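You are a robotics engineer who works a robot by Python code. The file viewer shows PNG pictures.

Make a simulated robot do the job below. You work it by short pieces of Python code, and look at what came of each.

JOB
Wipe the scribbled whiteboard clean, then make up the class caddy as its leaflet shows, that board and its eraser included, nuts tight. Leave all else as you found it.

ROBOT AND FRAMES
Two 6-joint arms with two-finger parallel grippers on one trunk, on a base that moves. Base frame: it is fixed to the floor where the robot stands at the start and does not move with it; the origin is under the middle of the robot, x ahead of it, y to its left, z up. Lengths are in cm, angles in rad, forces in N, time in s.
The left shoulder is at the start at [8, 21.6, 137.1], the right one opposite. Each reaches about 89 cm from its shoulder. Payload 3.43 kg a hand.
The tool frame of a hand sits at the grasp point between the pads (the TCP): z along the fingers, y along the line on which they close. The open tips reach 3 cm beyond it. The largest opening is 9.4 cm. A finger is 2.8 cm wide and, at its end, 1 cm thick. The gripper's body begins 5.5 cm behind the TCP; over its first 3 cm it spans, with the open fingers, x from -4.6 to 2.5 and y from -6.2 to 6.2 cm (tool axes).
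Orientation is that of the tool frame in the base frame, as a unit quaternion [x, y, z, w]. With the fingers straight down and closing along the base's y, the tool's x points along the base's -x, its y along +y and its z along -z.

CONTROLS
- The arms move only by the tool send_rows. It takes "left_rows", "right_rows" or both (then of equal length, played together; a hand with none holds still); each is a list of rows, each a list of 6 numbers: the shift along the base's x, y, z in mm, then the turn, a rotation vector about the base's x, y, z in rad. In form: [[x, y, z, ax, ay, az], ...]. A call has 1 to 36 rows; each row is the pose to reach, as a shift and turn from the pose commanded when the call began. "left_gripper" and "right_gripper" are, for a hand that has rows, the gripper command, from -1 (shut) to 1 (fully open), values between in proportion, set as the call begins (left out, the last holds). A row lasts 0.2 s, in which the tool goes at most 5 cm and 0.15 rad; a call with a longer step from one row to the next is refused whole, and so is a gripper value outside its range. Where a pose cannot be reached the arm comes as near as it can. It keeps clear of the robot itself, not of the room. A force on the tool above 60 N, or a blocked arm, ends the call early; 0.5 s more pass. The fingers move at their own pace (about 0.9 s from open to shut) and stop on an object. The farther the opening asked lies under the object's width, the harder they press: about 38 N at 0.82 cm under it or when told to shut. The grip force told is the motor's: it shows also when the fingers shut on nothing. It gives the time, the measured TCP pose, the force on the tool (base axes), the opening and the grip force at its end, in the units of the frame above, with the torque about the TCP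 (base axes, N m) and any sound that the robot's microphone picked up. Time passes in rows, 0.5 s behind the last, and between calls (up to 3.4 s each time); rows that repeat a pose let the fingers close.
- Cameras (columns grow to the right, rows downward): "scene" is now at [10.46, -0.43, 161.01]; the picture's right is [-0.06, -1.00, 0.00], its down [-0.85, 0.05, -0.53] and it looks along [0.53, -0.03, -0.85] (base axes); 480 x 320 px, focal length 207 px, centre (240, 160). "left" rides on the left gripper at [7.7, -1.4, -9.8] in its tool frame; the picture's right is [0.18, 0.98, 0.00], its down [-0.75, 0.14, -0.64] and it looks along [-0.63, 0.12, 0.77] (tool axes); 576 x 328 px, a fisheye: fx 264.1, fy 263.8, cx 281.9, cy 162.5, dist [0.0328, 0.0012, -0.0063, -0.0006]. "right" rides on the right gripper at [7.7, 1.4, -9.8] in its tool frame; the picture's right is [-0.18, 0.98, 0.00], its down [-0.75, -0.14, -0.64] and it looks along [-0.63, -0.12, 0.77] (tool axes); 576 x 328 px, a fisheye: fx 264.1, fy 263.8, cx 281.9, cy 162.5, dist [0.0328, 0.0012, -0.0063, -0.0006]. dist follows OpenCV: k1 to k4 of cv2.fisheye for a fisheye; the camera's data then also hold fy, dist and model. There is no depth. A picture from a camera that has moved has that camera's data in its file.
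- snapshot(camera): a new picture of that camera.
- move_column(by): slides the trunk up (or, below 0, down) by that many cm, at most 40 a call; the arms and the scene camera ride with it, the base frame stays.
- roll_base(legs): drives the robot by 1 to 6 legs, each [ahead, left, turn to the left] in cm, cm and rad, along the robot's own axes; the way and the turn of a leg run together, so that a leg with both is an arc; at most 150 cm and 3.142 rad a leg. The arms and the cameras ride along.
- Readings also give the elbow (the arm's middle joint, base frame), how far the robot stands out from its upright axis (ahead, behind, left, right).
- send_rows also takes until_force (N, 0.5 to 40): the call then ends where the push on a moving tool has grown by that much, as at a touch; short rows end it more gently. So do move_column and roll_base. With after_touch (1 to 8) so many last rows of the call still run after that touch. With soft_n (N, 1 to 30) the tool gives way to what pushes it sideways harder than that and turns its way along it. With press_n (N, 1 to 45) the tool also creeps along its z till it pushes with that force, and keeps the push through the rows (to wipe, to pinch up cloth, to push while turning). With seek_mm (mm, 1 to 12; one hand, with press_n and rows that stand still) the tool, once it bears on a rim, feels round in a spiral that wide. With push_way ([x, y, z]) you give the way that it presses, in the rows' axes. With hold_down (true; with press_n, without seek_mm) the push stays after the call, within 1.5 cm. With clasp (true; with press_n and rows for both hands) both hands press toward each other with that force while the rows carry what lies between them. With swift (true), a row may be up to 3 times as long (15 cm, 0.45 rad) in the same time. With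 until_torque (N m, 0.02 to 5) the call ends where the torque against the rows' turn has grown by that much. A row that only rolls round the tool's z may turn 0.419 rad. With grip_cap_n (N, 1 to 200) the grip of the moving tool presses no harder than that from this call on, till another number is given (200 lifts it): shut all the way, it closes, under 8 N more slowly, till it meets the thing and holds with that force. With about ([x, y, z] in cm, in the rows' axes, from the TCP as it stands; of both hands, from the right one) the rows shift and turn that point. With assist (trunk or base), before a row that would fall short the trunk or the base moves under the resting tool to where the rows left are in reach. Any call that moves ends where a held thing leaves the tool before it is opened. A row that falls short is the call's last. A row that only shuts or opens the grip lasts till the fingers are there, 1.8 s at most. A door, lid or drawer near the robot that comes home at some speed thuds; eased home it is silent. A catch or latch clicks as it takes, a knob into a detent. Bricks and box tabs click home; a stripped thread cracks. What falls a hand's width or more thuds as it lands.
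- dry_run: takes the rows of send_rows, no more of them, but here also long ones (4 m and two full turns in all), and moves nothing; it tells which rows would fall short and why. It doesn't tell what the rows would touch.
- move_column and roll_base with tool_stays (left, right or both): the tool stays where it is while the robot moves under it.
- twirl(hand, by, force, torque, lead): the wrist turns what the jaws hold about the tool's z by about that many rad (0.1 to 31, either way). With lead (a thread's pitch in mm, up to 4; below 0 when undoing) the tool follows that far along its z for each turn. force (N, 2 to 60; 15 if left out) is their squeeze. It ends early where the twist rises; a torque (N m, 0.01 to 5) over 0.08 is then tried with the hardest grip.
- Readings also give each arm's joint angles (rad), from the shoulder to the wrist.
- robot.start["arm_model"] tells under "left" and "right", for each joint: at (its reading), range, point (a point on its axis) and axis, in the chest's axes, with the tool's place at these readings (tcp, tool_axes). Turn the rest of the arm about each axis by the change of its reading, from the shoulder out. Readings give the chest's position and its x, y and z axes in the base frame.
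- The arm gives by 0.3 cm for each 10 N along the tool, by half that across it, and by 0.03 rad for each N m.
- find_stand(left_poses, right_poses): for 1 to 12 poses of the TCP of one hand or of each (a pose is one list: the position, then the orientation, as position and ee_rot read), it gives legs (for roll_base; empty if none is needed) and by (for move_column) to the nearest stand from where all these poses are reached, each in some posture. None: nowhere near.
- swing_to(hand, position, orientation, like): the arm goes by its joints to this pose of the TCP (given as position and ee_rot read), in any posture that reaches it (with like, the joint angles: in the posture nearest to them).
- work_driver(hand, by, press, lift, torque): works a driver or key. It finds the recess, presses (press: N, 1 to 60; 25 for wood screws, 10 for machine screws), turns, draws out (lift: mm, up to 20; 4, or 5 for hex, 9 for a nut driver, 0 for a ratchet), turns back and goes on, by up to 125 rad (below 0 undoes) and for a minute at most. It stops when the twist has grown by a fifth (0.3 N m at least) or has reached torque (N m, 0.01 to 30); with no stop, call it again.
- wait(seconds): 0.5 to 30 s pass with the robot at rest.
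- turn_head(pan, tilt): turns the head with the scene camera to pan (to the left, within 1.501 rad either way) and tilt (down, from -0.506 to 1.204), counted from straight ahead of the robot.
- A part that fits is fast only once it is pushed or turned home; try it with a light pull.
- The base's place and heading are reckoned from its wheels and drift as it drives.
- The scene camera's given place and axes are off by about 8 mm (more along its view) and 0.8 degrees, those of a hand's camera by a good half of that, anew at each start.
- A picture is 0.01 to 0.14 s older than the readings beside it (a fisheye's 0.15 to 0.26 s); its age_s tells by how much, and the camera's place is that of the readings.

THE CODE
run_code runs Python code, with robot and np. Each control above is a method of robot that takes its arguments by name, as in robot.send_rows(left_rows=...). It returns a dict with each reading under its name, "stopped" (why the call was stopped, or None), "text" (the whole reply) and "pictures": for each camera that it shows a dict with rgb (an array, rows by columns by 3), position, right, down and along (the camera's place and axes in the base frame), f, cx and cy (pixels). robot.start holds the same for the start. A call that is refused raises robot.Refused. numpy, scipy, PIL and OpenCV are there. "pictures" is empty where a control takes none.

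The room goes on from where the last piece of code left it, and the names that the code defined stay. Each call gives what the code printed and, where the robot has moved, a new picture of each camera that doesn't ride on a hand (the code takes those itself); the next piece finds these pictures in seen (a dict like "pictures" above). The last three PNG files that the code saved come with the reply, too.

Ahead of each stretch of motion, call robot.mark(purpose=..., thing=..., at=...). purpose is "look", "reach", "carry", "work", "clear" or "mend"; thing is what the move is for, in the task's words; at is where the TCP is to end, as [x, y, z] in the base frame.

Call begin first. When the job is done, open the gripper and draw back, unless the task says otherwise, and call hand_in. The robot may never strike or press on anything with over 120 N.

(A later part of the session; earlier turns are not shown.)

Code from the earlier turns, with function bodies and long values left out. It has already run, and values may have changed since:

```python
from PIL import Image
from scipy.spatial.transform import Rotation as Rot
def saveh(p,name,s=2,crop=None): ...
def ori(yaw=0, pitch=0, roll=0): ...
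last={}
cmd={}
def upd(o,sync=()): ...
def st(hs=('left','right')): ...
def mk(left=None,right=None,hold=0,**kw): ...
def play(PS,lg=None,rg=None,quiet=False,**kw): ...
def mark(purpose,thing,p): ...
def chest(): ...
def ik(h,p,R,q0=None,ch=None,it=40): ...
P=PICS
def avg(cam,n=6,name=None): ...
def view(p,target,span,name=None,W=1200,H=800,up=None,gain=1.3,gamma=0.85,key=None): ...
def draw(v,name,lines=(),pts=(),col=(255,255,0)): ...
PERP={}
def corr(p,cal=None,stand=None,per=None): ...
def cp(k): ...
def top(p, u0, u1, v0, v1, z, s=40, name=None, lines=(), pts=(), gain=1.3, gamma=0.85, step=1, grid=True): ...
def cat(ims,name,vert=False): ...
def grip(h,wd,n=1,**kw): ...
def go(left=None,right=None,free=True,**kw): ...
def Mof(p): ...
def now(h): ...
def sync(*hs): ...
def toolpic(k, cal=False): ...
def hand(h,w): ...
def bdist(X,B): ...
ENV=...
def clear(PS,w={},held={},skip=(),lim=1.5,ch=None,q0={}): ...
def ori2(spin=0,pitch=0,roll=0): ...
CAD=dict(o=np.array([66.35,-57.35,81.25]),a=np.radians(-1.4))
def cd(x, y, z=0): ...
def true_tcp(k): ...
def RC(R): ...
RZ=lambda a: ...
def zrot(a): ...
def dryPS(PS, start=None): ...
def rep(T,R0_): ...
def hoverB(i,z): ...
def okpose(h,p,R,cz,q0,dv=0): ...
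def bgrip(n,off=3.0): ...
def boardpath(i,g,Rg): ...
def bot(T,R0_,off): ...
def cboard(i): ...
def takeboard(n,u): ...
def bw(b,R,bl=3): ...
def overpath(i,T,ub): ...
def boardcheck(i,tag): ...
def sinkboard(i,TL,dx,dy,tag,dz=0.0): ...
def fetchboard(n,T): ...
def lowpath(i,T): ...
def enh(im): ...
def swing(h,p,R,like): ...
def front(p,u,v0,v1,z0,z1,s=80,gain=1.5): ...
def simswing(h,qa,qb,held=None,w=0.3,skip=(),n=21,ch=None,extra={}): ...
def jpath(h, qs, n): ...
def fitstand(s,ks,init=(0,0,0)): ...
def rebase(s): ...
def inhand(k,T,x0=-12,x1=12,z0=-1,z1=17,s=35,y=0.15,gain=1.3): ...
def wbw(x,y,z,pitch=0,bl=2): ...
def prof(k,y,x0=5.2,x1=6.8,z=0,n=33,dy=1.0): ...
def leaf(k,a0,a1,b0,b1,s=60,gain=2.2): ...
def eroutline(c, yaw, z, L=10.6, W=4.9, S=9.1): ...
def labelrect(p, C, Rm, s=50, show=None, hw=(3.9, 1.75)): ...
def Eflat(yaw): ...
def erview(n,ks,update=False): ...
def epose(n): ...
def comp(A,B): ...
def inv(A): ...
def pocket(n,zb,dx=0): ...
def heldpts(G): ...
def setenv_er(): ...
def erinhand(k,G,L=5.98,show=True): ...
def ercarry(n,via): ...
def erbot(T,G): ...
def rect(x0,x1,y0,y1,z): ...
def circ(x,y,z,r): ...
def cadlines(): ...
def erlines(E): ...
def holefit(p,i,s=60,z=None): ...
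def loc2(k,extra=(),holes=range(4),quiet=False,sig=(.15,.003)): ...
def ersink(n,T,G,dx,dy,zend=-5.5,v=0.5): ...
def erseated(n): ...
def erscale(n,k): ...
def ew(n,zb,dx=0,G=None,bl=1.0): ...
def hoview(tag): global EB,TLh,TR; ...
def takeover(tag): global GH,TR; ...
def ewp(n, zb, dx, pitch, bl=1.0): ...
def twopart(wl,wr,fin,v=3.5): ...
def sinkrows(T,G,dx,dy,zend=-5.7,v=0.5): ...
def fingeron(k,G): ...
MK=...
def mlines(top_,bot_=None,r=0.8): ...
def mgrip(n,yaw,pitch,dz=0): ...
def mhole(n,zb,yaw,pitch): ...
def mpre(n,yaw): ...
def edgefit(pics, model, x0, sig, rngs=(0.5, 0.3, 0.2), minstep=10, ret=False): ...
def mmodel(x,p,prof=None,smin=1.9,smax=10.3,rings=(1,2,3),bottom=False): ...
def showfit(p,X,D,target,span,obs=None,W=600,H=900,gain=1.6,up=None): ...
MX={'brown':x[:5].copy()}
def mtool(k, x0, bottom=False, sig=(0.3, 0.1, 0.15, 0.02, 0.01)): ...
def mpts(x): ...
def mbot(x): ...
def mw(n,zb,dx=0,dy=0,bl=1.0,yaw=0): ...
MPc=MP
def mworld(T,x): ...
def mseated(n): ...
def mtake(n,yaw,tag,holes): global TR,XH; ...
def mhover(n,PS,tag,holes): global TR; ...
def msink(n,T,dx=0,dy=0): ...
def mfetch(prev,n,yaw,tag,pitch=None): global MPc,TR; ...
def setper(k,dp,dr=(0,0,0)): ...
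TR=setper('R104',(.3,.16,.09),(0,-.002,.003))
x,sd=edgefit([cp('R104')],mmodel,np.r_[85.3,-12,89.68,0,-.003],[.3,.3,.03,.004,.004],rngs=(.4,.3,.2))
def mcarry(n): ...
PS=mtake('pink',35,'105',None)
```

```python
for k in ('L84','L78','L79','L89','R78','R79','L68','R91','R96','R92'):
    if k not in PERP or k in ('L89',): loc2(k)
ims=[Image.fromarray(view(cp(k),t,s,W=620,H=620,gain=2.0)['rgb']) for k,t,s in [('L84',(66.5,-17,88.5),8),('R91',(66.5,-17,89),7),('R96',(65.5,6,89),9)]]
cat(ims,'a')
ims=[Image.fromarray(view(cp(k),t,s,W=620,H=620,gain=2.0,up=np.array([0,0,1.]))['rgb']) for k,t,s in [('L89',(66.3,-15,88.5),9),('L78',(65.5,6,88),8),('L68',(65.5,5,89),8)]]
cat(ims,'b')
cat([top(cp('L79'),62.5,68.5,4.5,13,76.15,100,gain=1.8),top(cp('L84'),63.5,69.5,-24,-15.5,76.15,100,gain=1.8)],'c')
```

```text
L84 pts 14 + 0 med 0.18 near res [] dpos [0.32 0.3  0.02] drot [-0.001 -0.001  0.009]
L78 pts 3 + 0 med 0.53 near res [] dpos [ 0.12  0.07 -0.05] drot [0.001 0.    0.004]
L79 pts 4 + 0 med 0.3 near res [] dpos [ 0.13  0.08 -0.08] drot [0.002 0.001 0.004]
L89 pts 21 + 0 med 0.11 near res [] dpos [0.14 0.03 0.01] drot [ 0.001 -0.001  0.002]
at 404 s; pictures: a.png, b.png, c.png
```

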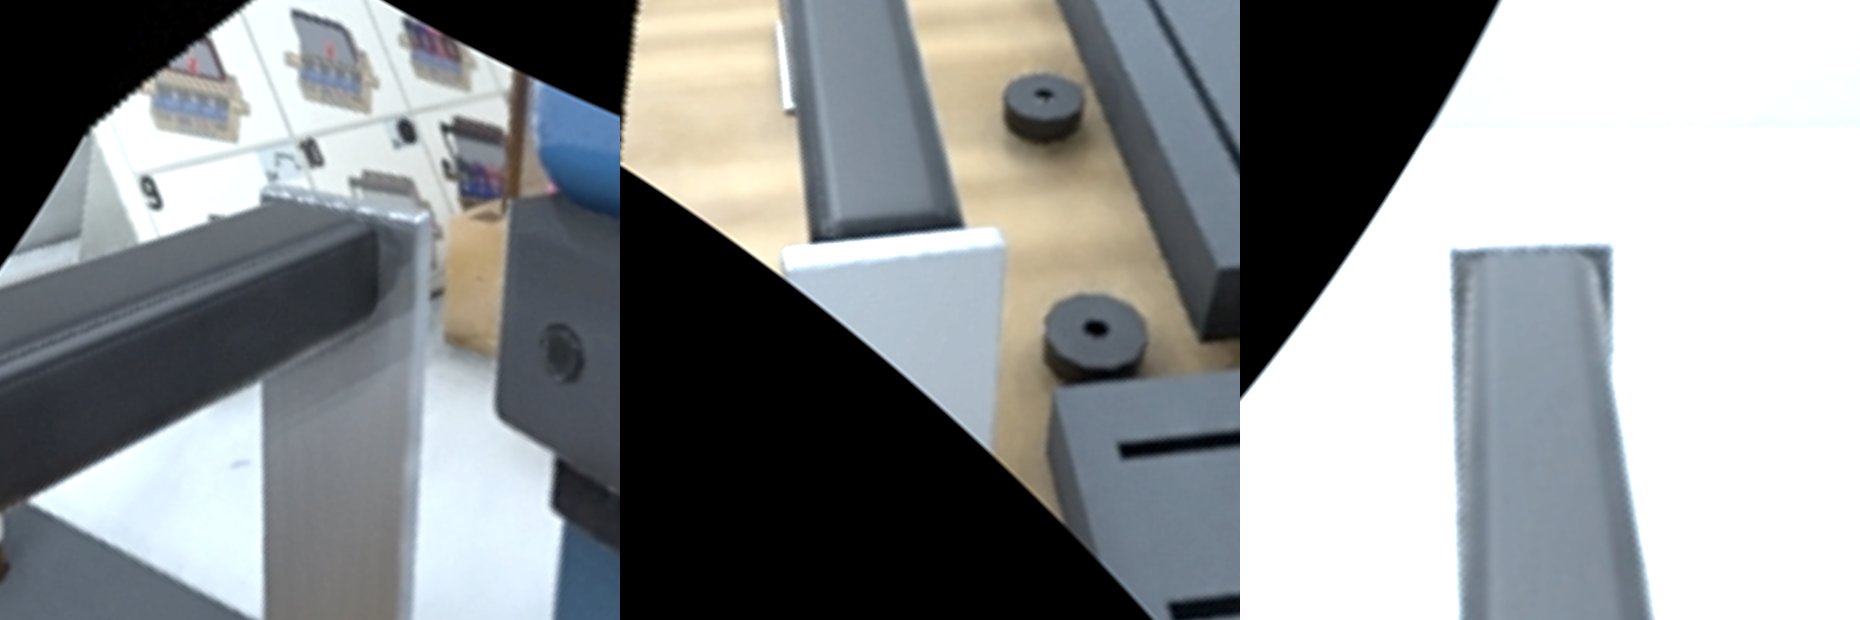

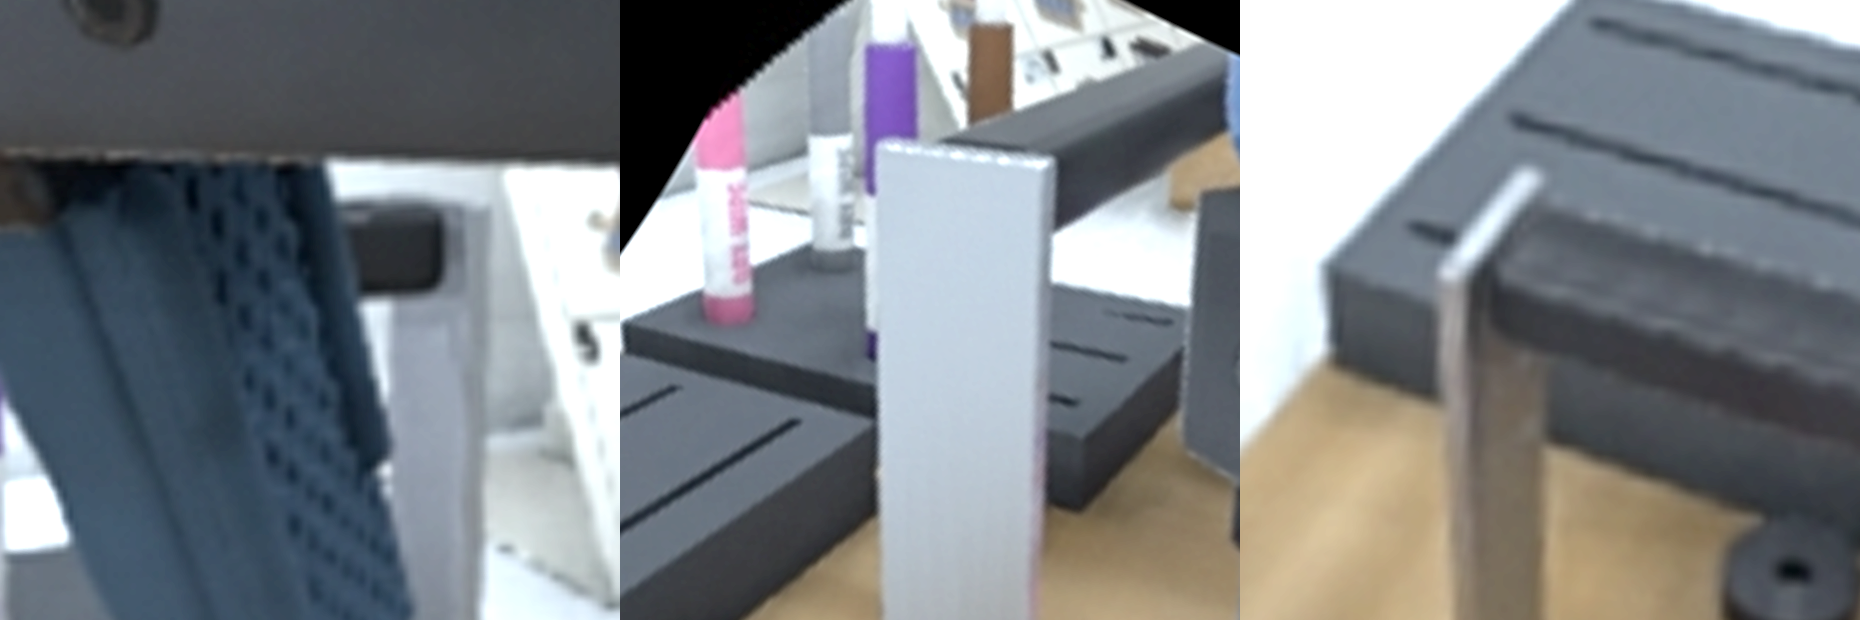

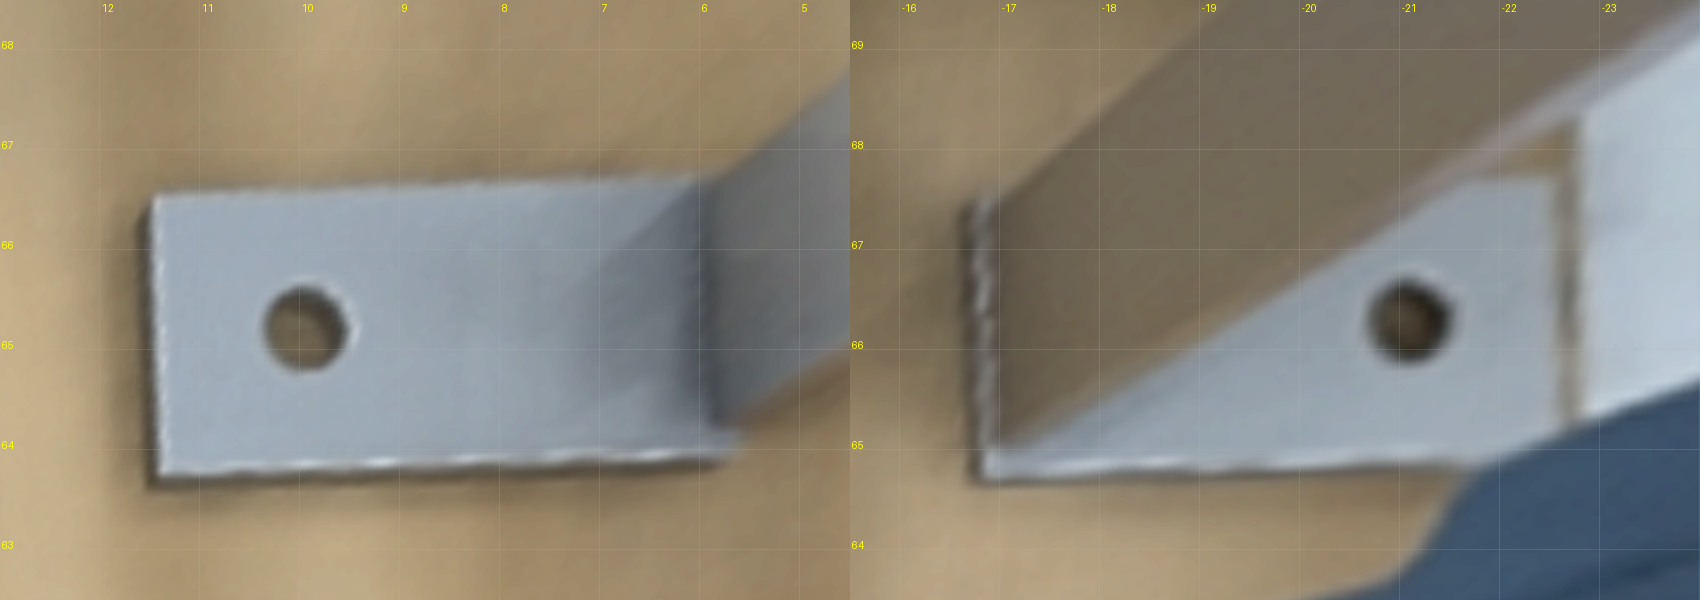

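```python
HENV={'HupL':(cd(3.38,11.25,7),np.array([1.2,.16,7]),RZ(CAD['a'])),'HupR':(cd(3.38,-11.25,7),np.array([1.2,.16,7]),RZ(CAD['a'])),'Hbar':(cd(3.38,0,13.35),np.array([.95,11.2,.65]),RZ(CAD['a']))}
def nutG(th,up=0.15,fw=0.6):
    # TCP relative to the nut's bottom centre, for yaw 0
    R=ori(0,th);return np.array([-fw,0,up])-R.apply([1.35,0,3.0]),R
def nutpose(b,yaw,th,G=None):
    g,R=G or nutG(th);Z=zrot(yaw);return (np.array(b,float)+Z.apply(g),Z*R)
c,C=chest();E2={k:v for k,v in {**ENV,**HENV}.items() if k not in ('earL','earR','caddy','table')}
for h,sy,yaws in (('left',1,range(10,-171,-10)),('right',-1,range(-10,171,10))):
  for th in (20,25,30,35):
    row=[]
    for yw in yaws:
        dm=99;who=''
        for zb in (0.33,1.7):
            p,R=nutpose(cd(3.38,15.45*sy,zb),yw+np.degrees(CAD['a']),th);X=np.concatenate([p+R.apply(x) for x in hand(h,3.2).values()])
            for b,B in E2.items():
                d=bdist(X,B).min()
                if d<dm: dm,who=d,b
        row.append('%d:%.1f'%(yw,dm))
    print(h,th,' '.join(row))
for cz in (134,138,142):
  for h,sy,yaws in (('left',1,range(-10,-171,-20)),('right',-1,range(10,171,20))):
    for th in (25,30):
        row=[];q=[-.7*1 if h=='left' else .5,0.2,0,1.3,0,-1.2,0]
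        for yw in yaws:
            q,e,mg,j=ik(h,*nutpose(cd(3.38,15.45*sy,0.33),yw,th),q0=q,ch=(np.array([c[0],c[1],cz]),C),it=120);row.append('%d:%s'%(yw,'X' if e>.1 else '%.2f/%d'%(mg,j)))
        print(cz,h,th,' '.join(row))
```

```text
left 20 10:-0.5 0:-0.3 -10:-0.0 -20:0.2 -30:0.7 -40:0.8 -50:0.9 -60:1.1 -70:1.3 -80:1.7 -90:2.0 -100:1.7 -110:1.3 -120:1.1 -130:0.9 -140:0.8 -150:0.7 -160:0.2 -170:-0.0
left 25 10:-0.2 0:-0.1 -10:0.2 -20:0.8 -30:0.9 -40:0.9 -50:1.0 -60:1.1 -70:1.5 -80:1.9 -90:2.2 -100:1.9 -110:1.5 -120:1.1 -130:1.0 -140:0.9 -150:0.9 -160:0.8 -170:0.2
left 30 10:-0.0 0:0.3 -10:0.8 -20:0.9 -30:0.9 -40:0.9 -50:1.0 -60:1.2 -70:1.7 -80:2.0 -90:2.3 -100:2.0 -110:1.7 -120:1.2 -130:1.0 -140:0.9 -150:0.9 -160:0.9 -170:0.8
left 35 10:0.1 0:0.8 -10:0.9 -20:1.0 -30:1.0 -40:1.0 -50:1.1 -60:1.4 -70:1.8 -80:2.2 -90:2.5 -100:2.2 -110:1.8 -120:1.4 -130:1.1 -140:1.0 -150:1.0 -160:1.0 -170:0.9
right 20 -10:-0.5 0:-0.3 10:-0.0 20:0.2 30:0.7 40:0.8 50:0.9 60:1.1 70:1.3 80:1.7 90:2.0 100:1.7 110:1.3 120:1.1 130:0.9 140:0.8 150:0.7 160:0.2 170:-0.0
right 25 -10:-0.2 0:-0.1 10:0.2 20:0.8 30:0.9 40:0.9 50:1.0 60:1.1 70:1.5 80:1.9 90:2.2 100:1.9 110:1.5 120:1.1 130:1.0 140:0.9 150:0.9 160:0.8 170:0.2
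right 30 -10:-0.0 0:0.3 10:0.8 20:0.9 30:0.9 40:0.9 50:1.0 60:1.2 70:1.7 80:2.0 90:2.3 100:2.0 110:1.7 120:1.2 130:1.0 140:0.9 150:0.9 160:0.9 170:0.8
right 35 -10:0.1 0:0.8 10:0.9 20:1.0 30:1.0 40:1.0 50:1.1 60:1.4 70:1.8 80:2.2 90:2.5 100:2.2 110:1.8 120:1.4 130:1.1 140:1.0 150:1.0 160:1.0 170:0.9
134 left 25 -10:0.57/5 -30:0.63/5 -50:0.62/5 -70:0.57/5 -90:0.48/5 -110:0.38/5 -130:0.30/5 -150:0.25/5 -170:0.25/5
134 left 30 -10:0.64/5 -30:0.72/5 -50:0.72/5 -70:0.64/5 -90:0.52/5 -110:0.40/5 -130:0.30/5 -150:0.26/5 -170:0.18/3
134 right 25 10:0.47/5 30:0.36/5 50:0.24/5 70:0.14/5 90:0.06/5 110:0.02/5 130:-0.01/5 150:-0.10/6 170:-0.43/6
134 right 30 10:0.54/5 30:0.40/5 50:0.26/5 70:0.14/5 90:0.05/5 110:0.01/5 130:-0.01/5 150:-0.10/6 170:-0.41/6
138 left 25 -10:0.69/5 -30:0.75/5 -50:0.75/5 -70:0.69/5 -90:0.59/5 -110:0.50/5 -130:0.42/5 -150:0.40/5 -170:X
138 left 30 -10:0.76/5 -30:0.84/5 -50:0.84/5 -70:0.76/5 -90:0.63/5 -110:0.51/5 -130:0.43/5 -150:0.43/3 -170:X
138 right 25 10:0.59/5 30:0.47/5 50:0.36/5 70:0.26/5 90:0.19/5 110:0.15/5 130:0.14/5 150:-0.10/6 170:-0.41/6
138 right 30 10:0.65/5 30:0.50/5 50:0.36/5 70:0.25/5 90:0.18/5 110:0.15/5 130:0.17/5 150:-0.11/6 170:-0.39/6
142 left 25 -10:0.82/5 -30:0.88/5 -50:0.87/5 -70:0.81/5 -90:0.72/5 -110:0.63/5 -130:0.57/5 -150:X -170:X
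142 left 30 -10:0.88/5 -30:0.97/5 -50:0.97/5 -70:0.88/5 -90:0.75/5 -110:0.64/5 -130:0.58/3 -150:X -170:X
142 right 25 10:0.71/5 30:0.59/5 50:0.47/5 70:0.38/5 90:0.33/5 110:0.31/5 130:0.17/6 150:-0.11/6 170:-0.38/6
142 right 30 10:0.77/5 30:0.62/5 50:0.48/5 70:0.38/5 90:0.33/5 110:0.37/5 130:X 150:X 170:X
at 404 s; pictures: none, as the robot has not moved
```

```python
HYAW=1.97;HC=np.array([65.73,-5.58,75.82])   # between the holes, underside of the feet
HROLL=15
GHd=(np.array([0,0,13.35])-ori2(90,0,HROLL).apply([0,0,1.4]),ori2(90,0,HROLL))  # tool in the handle's frame
def hpose(c,yaw): return (np.array(c,float),zrot(yaw))
def hcad(z,dx=0,dy=0,pitch=0):
    Q=Rot.from_euler('y',-pitch,degrees=True);return (cd(3.38+dx,dy,z),RC(Q))
c,C=chest()
for cz in (145,147,149):
    ch=(np.array([c[0],c[1],cz]),C);print(cz)
    for nm,T in (('pick',comp(hpose(HC,HYAW),GHd)),('lift',comp(hpose(HC+[0,0,8],HYAW),GHd)),('high',comp(hcad(6.5,-2,0,12),GHd)),('high2',comp(hcad(6,0.9,0,8),GHd)),('hover',comp(hcad(2),GHd)),('down',comp(hcad(0),GHd))):
        q,e,mg,j=ik('right',*T,q0=[0,0.2,0,1.3,0,-1.5,-1.5],ch=ch,it=150);print('  ',nm,T[0].round(1),q.round(2),round(e,2),round(mg,2),j)
```

```text
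145
   pick [65.7 -5.9 90.5] [-0.84  0.59  0.    0.88  0.19 -1.29 -0.83] 0.0 0.71 5
   lift [65.7 -5.9 98.5] [-0.84  0.57  0.    1.17  0.19 -1.56 -0.78] 0.0 0.45 5
   high [ 65.1 -57.3 102.1] [ 0.32  0.04  0.    2.05  0.34 -1.95 -1.77] 0.0 0.05 5
   high2 [ 69.  -57.4 101.8] [ 0.27  0.17  0.    1.89  0.32 -1.98 -1.73] 0.0 0.03 5
   hover [ 70.2 -57.5  98. ] [ 0.25  0.24  0.    1.67  0.27 -1.96 -1.72] 0.0 0.04 5
   down [ 70.2 -57.5  96. ] [ 0.25  0.23  0.    1.63  0.27 -1.91 -1.74] 0.0 0.1 5
147
   pick [65.7 -5.9 90.5] [-0.84  0.62  0.    0.78  0.2  -1.21 -0.84] 0.0 0.74 3
   lift [65.7 -5.9 98.5] [-0.84  0.57  0.    1.11  0.19 -1.5  -0.79] 0.0 0.51 5
   high [ 65.1 -57.3 102.1] [ 0.32  0.02  0.    2.01  0.33 -1.89 -1.79] 0.0 0.11 5
   high2 [ 69.  -57.4 101.8] [ 0.27  0.15  0.    1.85  0.31 -1.92 -1.75] 0.0 0.09 5
   hover [ 70.2 -57.5  98. ] [ 0.25  0.23  0.    1.63  0.27 -1.91 -1.74] 0.0 0.1 5
   down [ 70.2 -57.5  96. ] [ 0.25  0.22  0.    1.57  0.26 -1.85 -1.76] 0.0 0.16 5
149
   pick [65.7 -5.9 90.5] [-0.84  0.66  0.    0.64  0.21 -1.12 -0.87] 0.0 0.6 3
   lift [65.7 -5.9 98.5] [-0.84  0.57  0.    1.05  0.19 -1.43 -0.8 ] 0.0 0.57 5
   high [ 65.1 -57.3 102.1] [ 0.32  0.    0.    1.96  0.33 -1.83 -1.81] 0.0 0.17 5
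   high2 [ 69.  -57.4 101.8] [ 0.27  0.13  0.    1.8   0.3  -1.86 -1.77] 0.0 0.15 5
   hover [ 70.2 -57.5  98. ] [ 0.25  0.22  0.    1.57  0.26 -1.85 -1.76] 0.0 0.16 5
   down [ 70.2 -57.5  96. ] [ 0.25  0.21  0.    1.52  0.26 -1.79 -1.77] 0.0 0.22 5
at 404 s; pictures: none, as the robot has not moved
```

```python
mark('clear','pink marker',cmd['right'][0]+[0,0,9.3]);sync()
grip('right',3.8,n=3,quiet=True)
o=robot.move_column(by=9.3);upd(o);sync();st()
ENV['hbar']=(HC+[0,0,13.35],np.array([.95,11.2,.65]),RZ(np.radians(HYAW)))
for nm,sy in (('hupL',1),('hupR',-1)): ENV[nm]=(HC+zrot(HYAW).apply([0,11.25*sy,7]),np.array([1.2,.16,7]),RZ(np.radians(HYAW)))
G=comp(hpose(HC,HYAW),GHd);pre=(G[0]-np.array([.3,.15,.05])+[0,0,4.0],G[1]);pr,Rr=cmd['right'];pl,Rl=cmd['left']
LW=(np.array([60,10,86.]),ori(-10,22))
PS=mk([(np.array([57,0,89.]),ori(-20,24),4),LW],[(np.array([64,-30,98.]),ori2(50,10,8),6),(pre[0]+[0,-2,1.5],pre[1],2),pre],v=4,w=.13)
clear(PS,lim=2.5);dryPS(PS)
avg('right',5,'R108');avg('scene',4,'S108');saveh(P['R108'],'a.png')
```

```text
left p [ 55.4  -13.93  91.06] z [ 0.386 -0.384 -0.839] y [0.708 0.707 0.002] F [ 0.8 -0.1  0.3] Tq [ 0.01 -0.01  0.  ] w 3.76 gf 0.1 q [ 0.12 -0.48  0.    2.02  0.47 -1.18 -0.98]
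right p [ 63.33 -60.01  97.55] z [ 0.409 -0.013 -0.913] y [ 0.029  1.    -0.001] F [-0.4 -0.5 -0.1] Tq [-0.01 -0.02  0.01] w 3.79 gf 0.1 q [ 0.3  -0.2   0.    2.06  0.12 -1.46 -0.28]
t 406.8 stopped None chest [ 21.1 -29.1 147. ] []
16 rows; near: {('right', 'fing', 'hbar'): (1.54, 15), ('left', 'fing', 'hupL'): (2.5, 15)} | IK trouble: [] | q end {'left': [0.73, -0.15, 0.0, 1.66, 0.31, -1.27, -0.93], 'right': [-0.84, 0.56, 0.0, 0.99, 0.19, -1.38, -0.81]}
dry: left hand would fall short: row 6, 7, 8, 9, 10, 11, 12, 13, 14, 15, 16 (row 6: the arm would meet the robot's body; short by 1.9 cm and 0.052 rad; another posture of the arm reaches the last pose; with assist the robot looks for a place from which the rows are in reach)
at 407 s; pictures: scene, a.png
```

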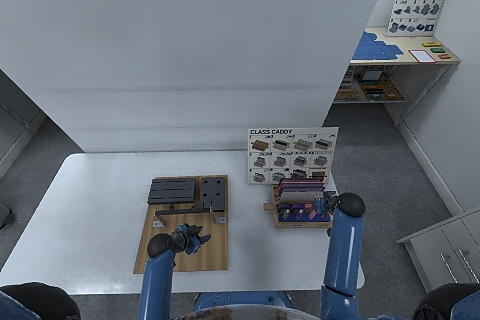

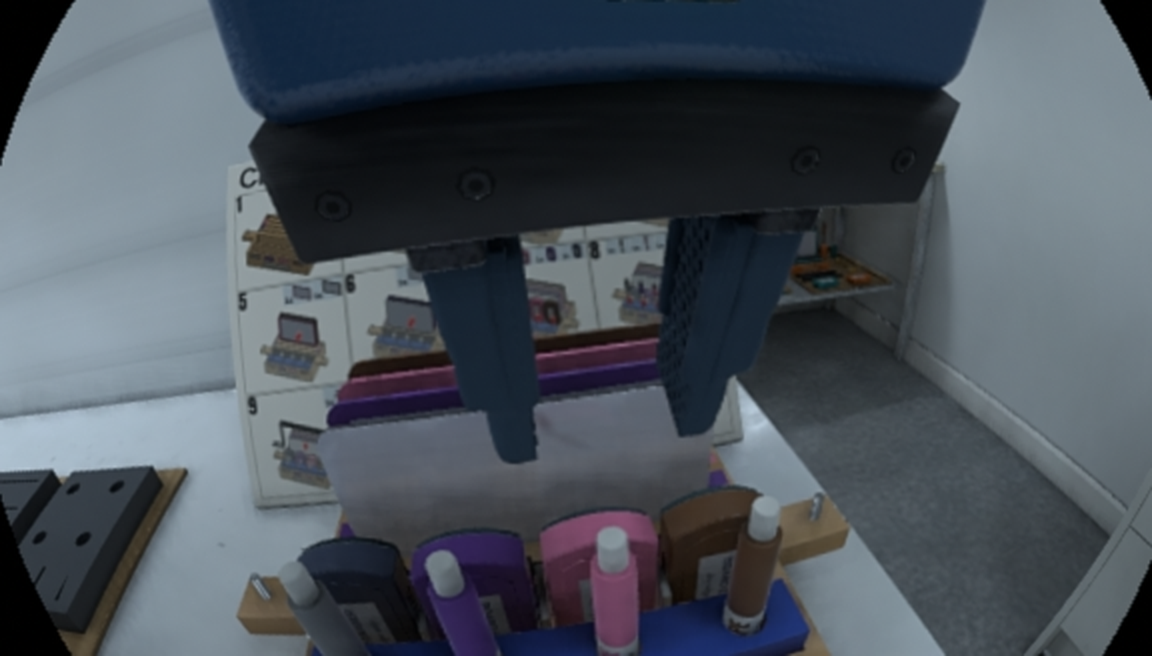

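```python
LW=(np.array([59,9,85.]),ori(-5,12))
PS=mk([(np.array([57.5,-7,87.]),ori(-20,12),4),LW],[(np.array([64,-30,98.]),ori2(50,10,8),6),(pre[0]+[0,-2,1.5],pre[1],2),pre],v=4,w=.13)
clear(PS,lim=2.5)
if dryPS(PS):
    mark('reach','handle',G[0]);play(PS)
    avg('right',6,'R109');avg('left',6,'L109');avg('scene',4,'S109')
    cat([Image.fromarray(P[k]['rgb']).resize((922,525)).rotate(180) for k in ('L109','R109')],'a')
```

```text
16 rows; near: {('right', 'fing', 'hbar'): (1.54, 15)} | IK trouble: [] | q end {'left': [0.63, -0.13, 0.0, 1.64, 0.14, -1.35, -0.7], 'right': [-0.84, 0.56, 0.0, 0.99, 0.19, -1.38, -0.81]}
dry: every row is in reach
left p [58.87  9.11 85.07] z [ 0.211 -0.021 -0.977] y [ 0.086  0.996 -0.003] F [0.2 0.6 0.6] Tq [-0.   -0.03 -0.02] w 3.76 gf 0.0 q [ 0.63 -0.13  0.    1.65  0.14 -1.35 -0.71]
right p [65.51 -6.04 94.72] z [-0.003  0.261 -0.965] y [-0.999 -0.037 -0.007] F [-1.3 -0.5 -0.6] Tq [-0.02  0.02  0.01] w 3.79 gf 0.0 q [-0.84  0.56  0.    1.01  0.18 -1.38 -0.81]
t 410.5 stopped None chest [ 21.1 -29.1 147. ] ["left joints allow a turn about the tool's z of: [2.269, -3.665]", "right joints allow a turn about the tool's z of: [3.665, -2.094]"]
at 410 s; pictures: scene, a.png
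```

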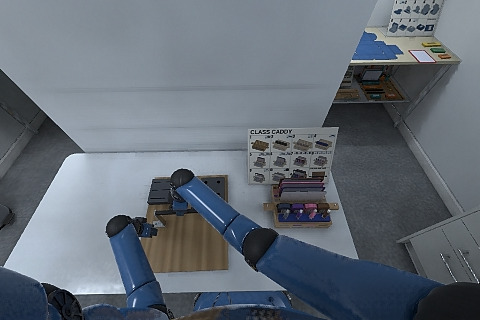

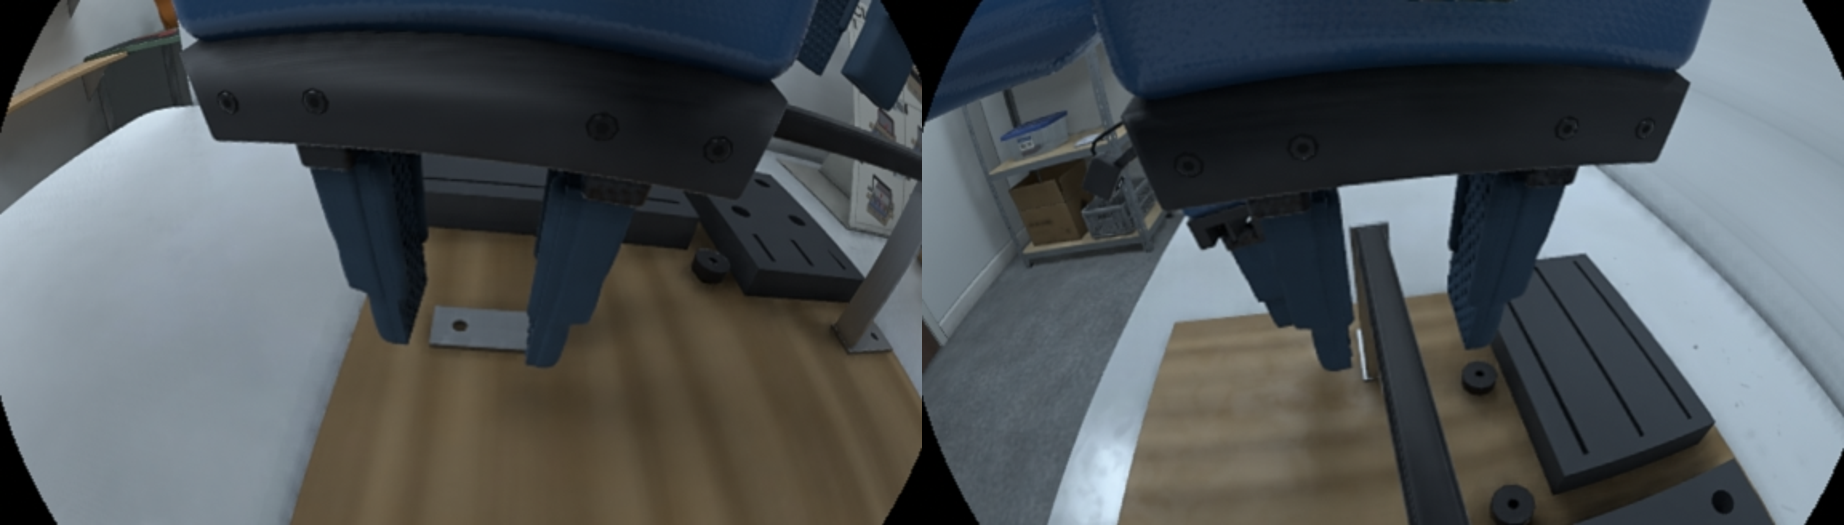

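```python
HD=dict(bw=0.95,bt=14.0,bh=1.3,r=0.25,uw=1.2,ui=11.1,ut=14.0,fw=1.4,ft=0.33,fe=16.95,hy=15.47,hr=0.425)
def hlines(H,d=HD):
    T=lambda L:[H[0]+H[1].apply(x) for x in L];out=[]
    for sy in (1,-1):
        out+=[T([(-d['fw'],sy*11.2,d['ft']),(-d['fw'],sy*d['fe'],d['ft']),(d['fw'],sy*d['fe'],d['ft']),(d['fw'],sy*11.2,d['ft'])])]
        out+=[T([(d['hr']*np.cos(t),sy*d['hy']+d['hr']*np.sin(t),d['ft']) for t in np.linspace(0,6.3,19)])]
        for y in (d['ui'],d['ui']+.3): out+=[T([(-d['uw'],sy*y,d['ft']),(-d['uw'],sy*y,d['ut']),(d['uw'],sy*y,d['ut']),(d['uw'],sy*y,d['ft'])])]
    for x in (-d['bw'],d['bw']):
        for z in (d['bt']-d['r'],d['bt']-d['bh']+d['r']): out+=[T([(x,-11.1,z),(x,11.1,z)])]
    return out
TR=setper('R109',(.3,.15,.08));setper('L109',(.15,.08,-.05));H=hpose(HC,HYAW)
v=view(cp('R109'),HC+[0,4,12],12,W=900,H=1100,gain=2,up=np.array([0,1.,0.3]));draw(v,'a',hlines(H))
v=view(cp('L109'),HC+[0,0,4],40,W=1800,H=900,gain=2,up=np.array([0,0,1.]));draw(v,'b',hlines(H))
ims=[]
for k,t,s in [('L84',(66.3,-17,88.5),8),('R91',(66.3,-17,89),7),('L78',(65.3,6,88),8)]:
    v=view(cp(k),t,s,W=620,H=620,gain=2.0);draw(v,'t',hlines(H));ims.append(Image.open('t.png').copy())
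cat(ims,'c')
import os;os.remove('t.png')
```

```text
at 410 s; pictures: a.png, b.png, c.png
```

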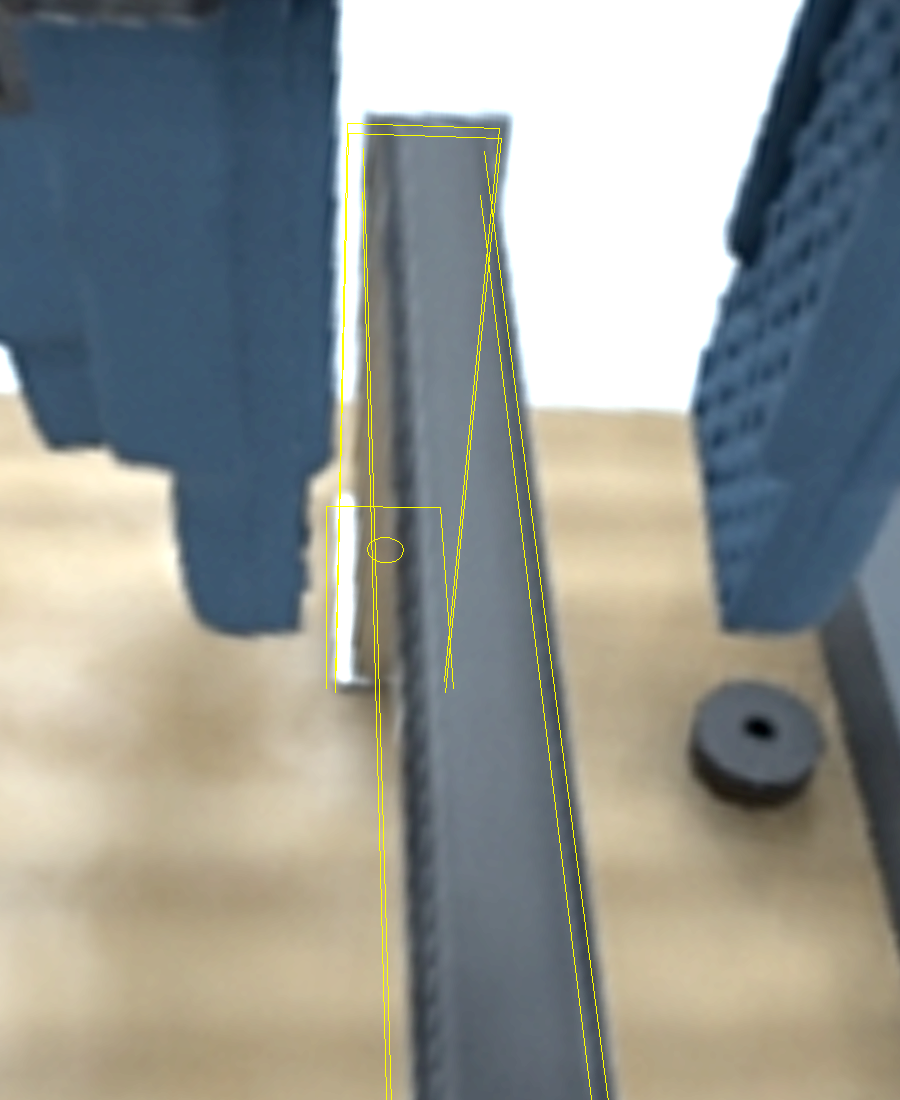

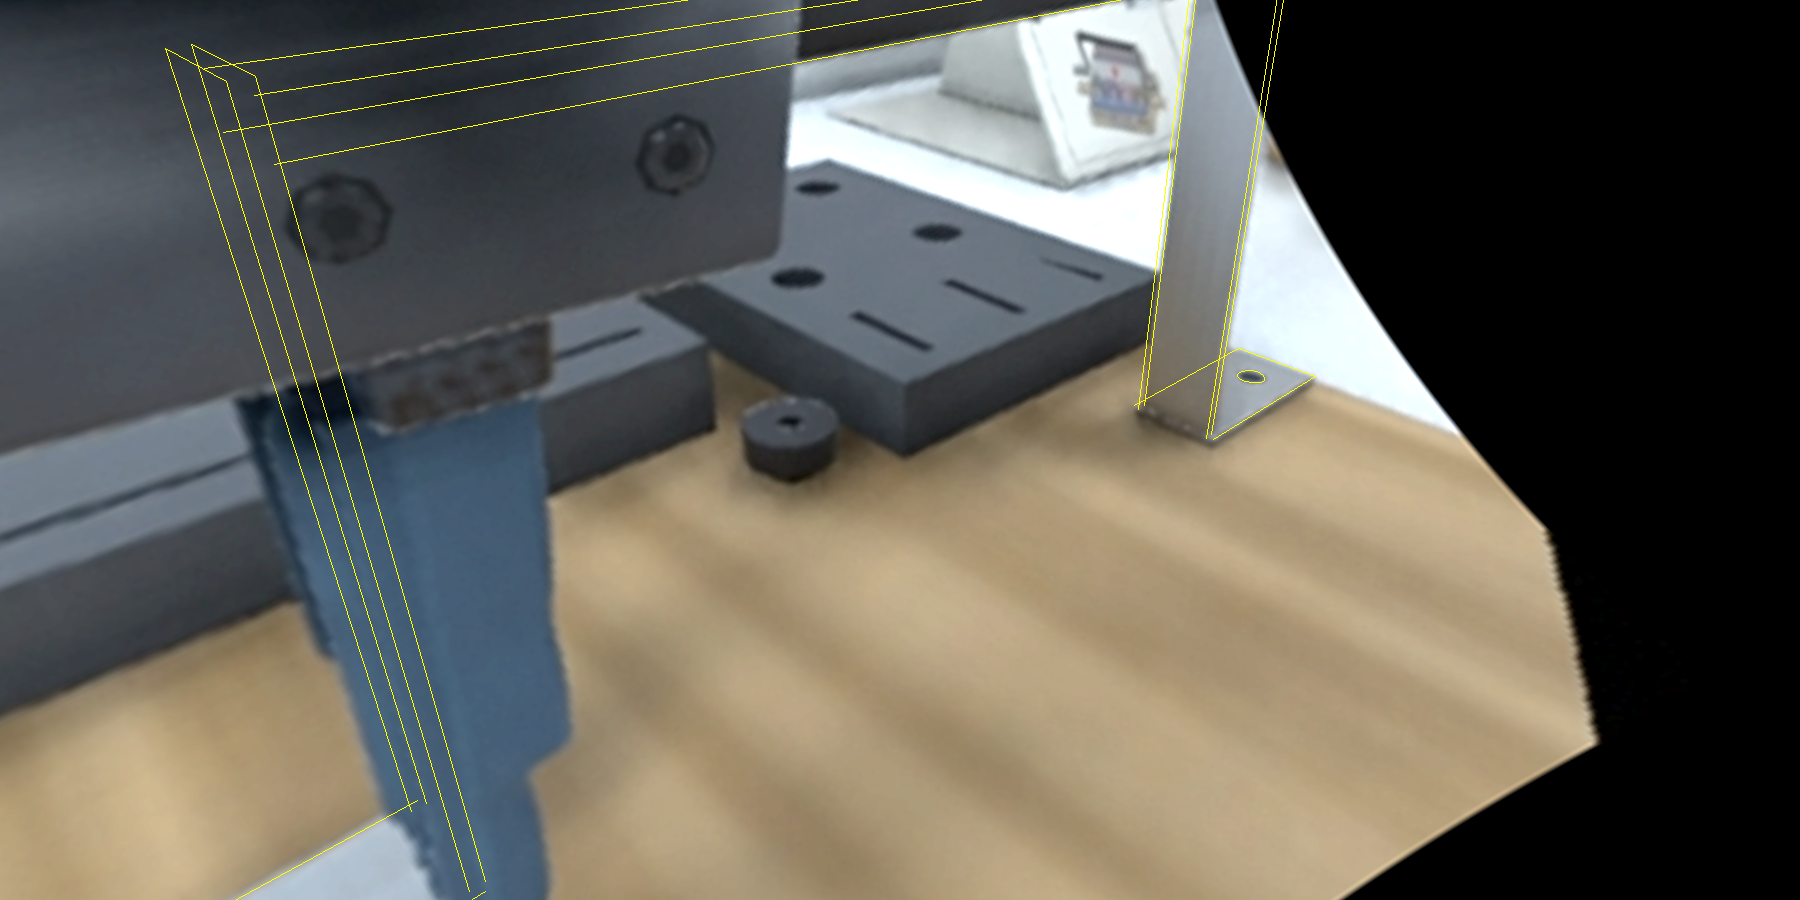

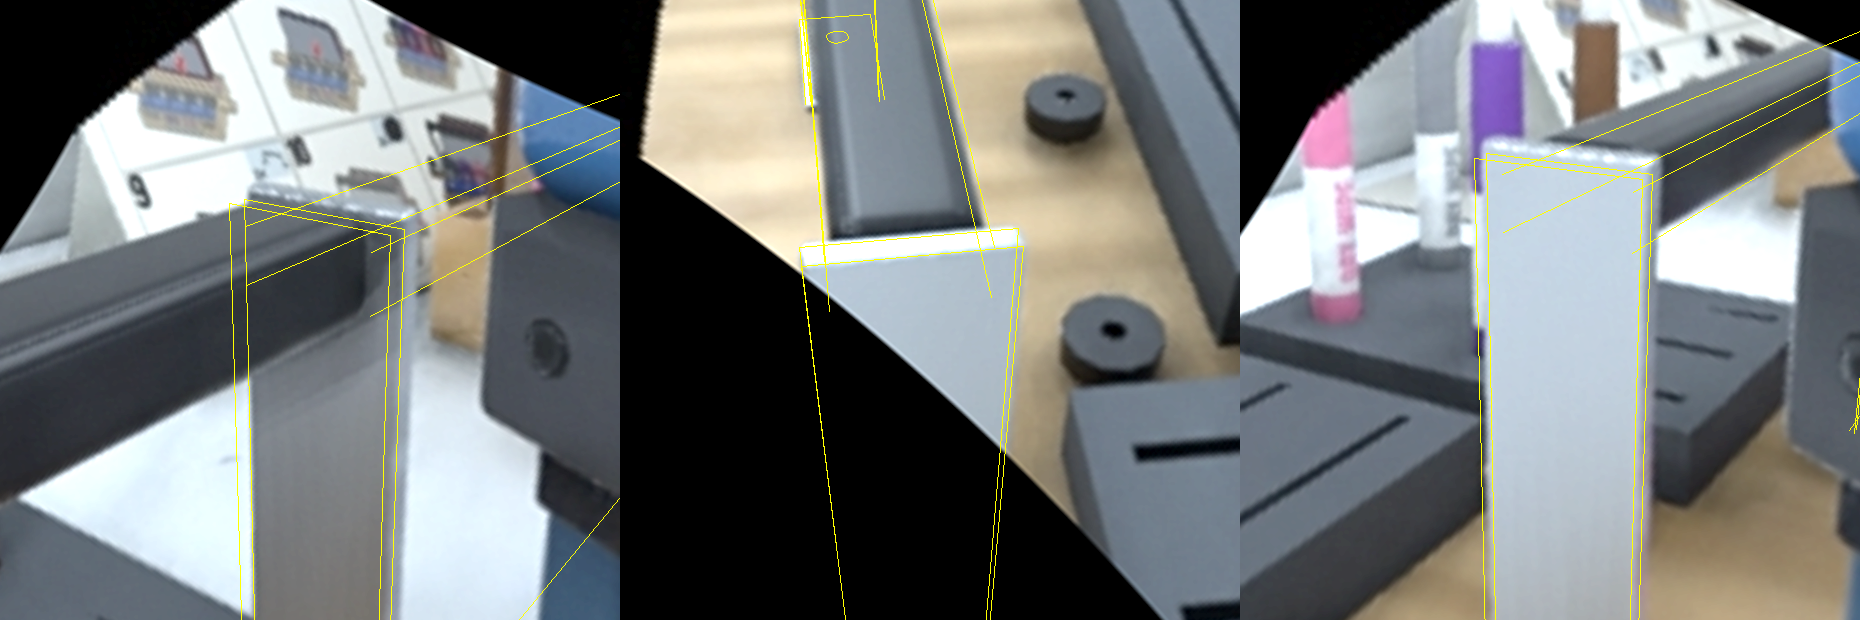

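```python
HD.update(ut=14.1,bt=14.1,bw=0.9)
def hpose6(x,H0): return (H0[0]+H0[1].apply(x[:3]),H0[1]*Rot.from_rotvec(x[3:6]))
def hmodelR(x,p,H0,ys=(-5,8.5),foot=True):
    H=hpose6(x,H0);d=HD;bw=x[6];X=[];D=[]
    for y in np.linspace(*ys,14):
        X+=[(bw,y,d['bt']-.2),(-bw,y,d['bt']-.9)];D+=[(1,0,0),(1,0,0)]
    for xx in np.linspace(-.9,.9,7): X.append((xx,11.4,d['ut']));D.append((0,0,1))
    for z in np.linspace(13.0,13.9,4): X.append((d['uw'],11.4,z));D.append((1,0,0))
    for z in np.linspace(9,13.9,7): X.append((-d['uw'],11.4,z));D.append((1,0,0))
    if foot:
        for y in np.linspace(11.6,16.4,7): X.append((-d['fw'],y,d['ft']));D.append((.6,0,0))
    return H[0]+H[1].apply(X),H[1].apply(D)
H0=hpose(HC+[.2,0,0],HYAW)
x,sd=edgefit([cp('R109')],lambda x,p:hmodelR(x,p,H0),[0,0,0,0,0,0,.9],[.3,.15,.1,.002,.004,.01,.05],rngs=(.3,.2,.15));print(x.round(3),sd.round(3))
Hn=hpose6(x,H0);showfit(cp('R109'),*hmodelR(x,cp('R109'),H0),HC+[0,4,12],12,W=900,H=1100,gain=2,up=np.array([0,1.,0.3])).save('a.png')
```

```text
edges [51] med 0.15
[-0.013  0.138  0.043 -0.    -0.003 -0.007  0.849] [0.038 0.107 0.062 0.002 0.003 0.001 0.009]
at 410 s; pictures: a.png
```

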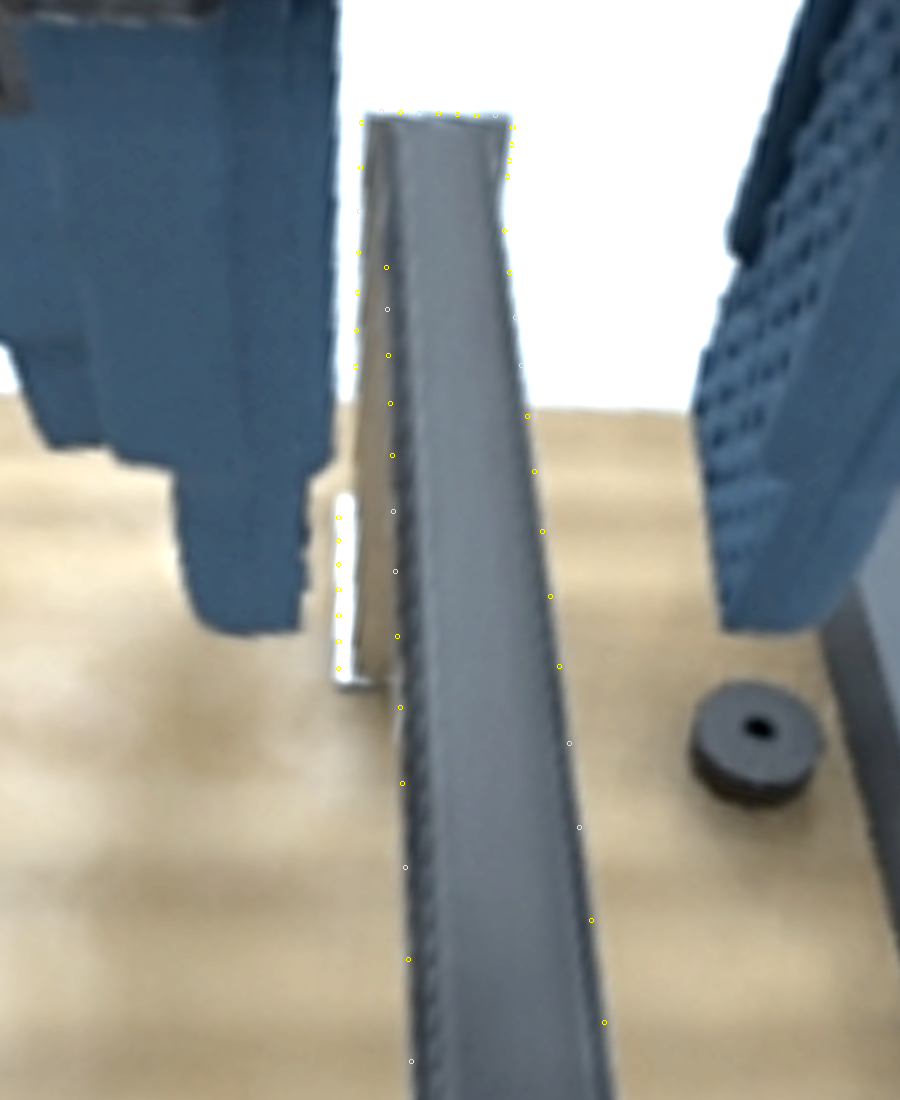

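```python
HD['bw']=0.85
GHd=(np.array([0,0,13.45])-ori2(90,0,HROLL).apply([0,0,1.4]),ori2(90,0,HROLL))
Hl=hpose(Hn[0],HYAW+np.degrees(x[5]));G=comp(Hl,GHd);cmd['right']=TR
go(None,[(G[0]+[0,0,2.5],G[1],.5),G],free=False,v=1.2,until_force=3)
def hinhand(k,G0,sig=(.2,.15,.1,.003,.006,.01,.01),foot=False):
    p=toolpic(k,True);H0=inv(G0)
    x,sd=edgefit([p],lambda x,p:hmodelR(x,p,H0,foot=foot),[0,0,0,0,0,0,.85],sig,rngs=(.25,.15,.12));print(x.round(3),sd.round(3))
    return inv(hpose6(x,H0)),x
if not last['stopped']:
    avg('right',6,'R110');G1,x1=hinhand('R110',GHd,foot=True)
    grip('right',0,n=5)
    avg('right',8,'R111');avg('left',6,'L111')
    cat([Image.fromarray(P[k]['rgb']).resize((922,525)).rotate(180) for k in ('R110','R111')],'a');saveh(P['L111'],'b.png')
    print(now('right')[1].as_matrix().round(4),G[1].as_matrix().round(4))
```

```text
right p [65.4  -6.   90.67] z [-0.008  0.26  -0.966] y [-1.    -0.025  0.001] F [-0.  -0.7 -0.1] Tq [-0.04 -0.01  0.  ] w 3.79 gf 0.1 q [-0.84  0.6   0.    0.81  0.2  -1.23 -0.83]
t 412.8 stopped None chest [ 21.1 -29.1 147. ] ["right joints allow a turn about the tool's z of: [3.84, -2.094]"]
edges [37] med 0.22
[ 0.095  0.126 -0.044 -0.001 -0.002  0.001  0.836] [0.04  0.127 0.089 0.003 0.003 0.002 0.007]
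right p [65.33 -5.97 90.69] z [-0.008  0.26  -0.966] y [-1.    -0.025  0.001] F [-0.7  0.2  3.3] Tq [-0.04 -0.01  0.  ] w 1.72 gf 37.9 q [-0.84  0.6   0.    0.82  0.2  -1.24 -0.83]
t 414.4 stopped None chest [ 21.  -29.1 147. ] ['left_mean force: [-0.11, -0.17, -0.14]', 'right_mean force: [0.06, -0.08, 2.13]', "right joints allow a turn about the tool's z of: [3.84, -2.094]"]
[[ 0.026 -1.    -0.01 ]
 [-0.965 -0.028  0.262]
 [-0.262  0.002 -0.965]] [[ 0.027 -1.    -0.007]
 [-0.966 -0.028  0.259]
 [-0.259  0.    -0.966]]
at 414 s; pictures: scene, a.png, b.png
```

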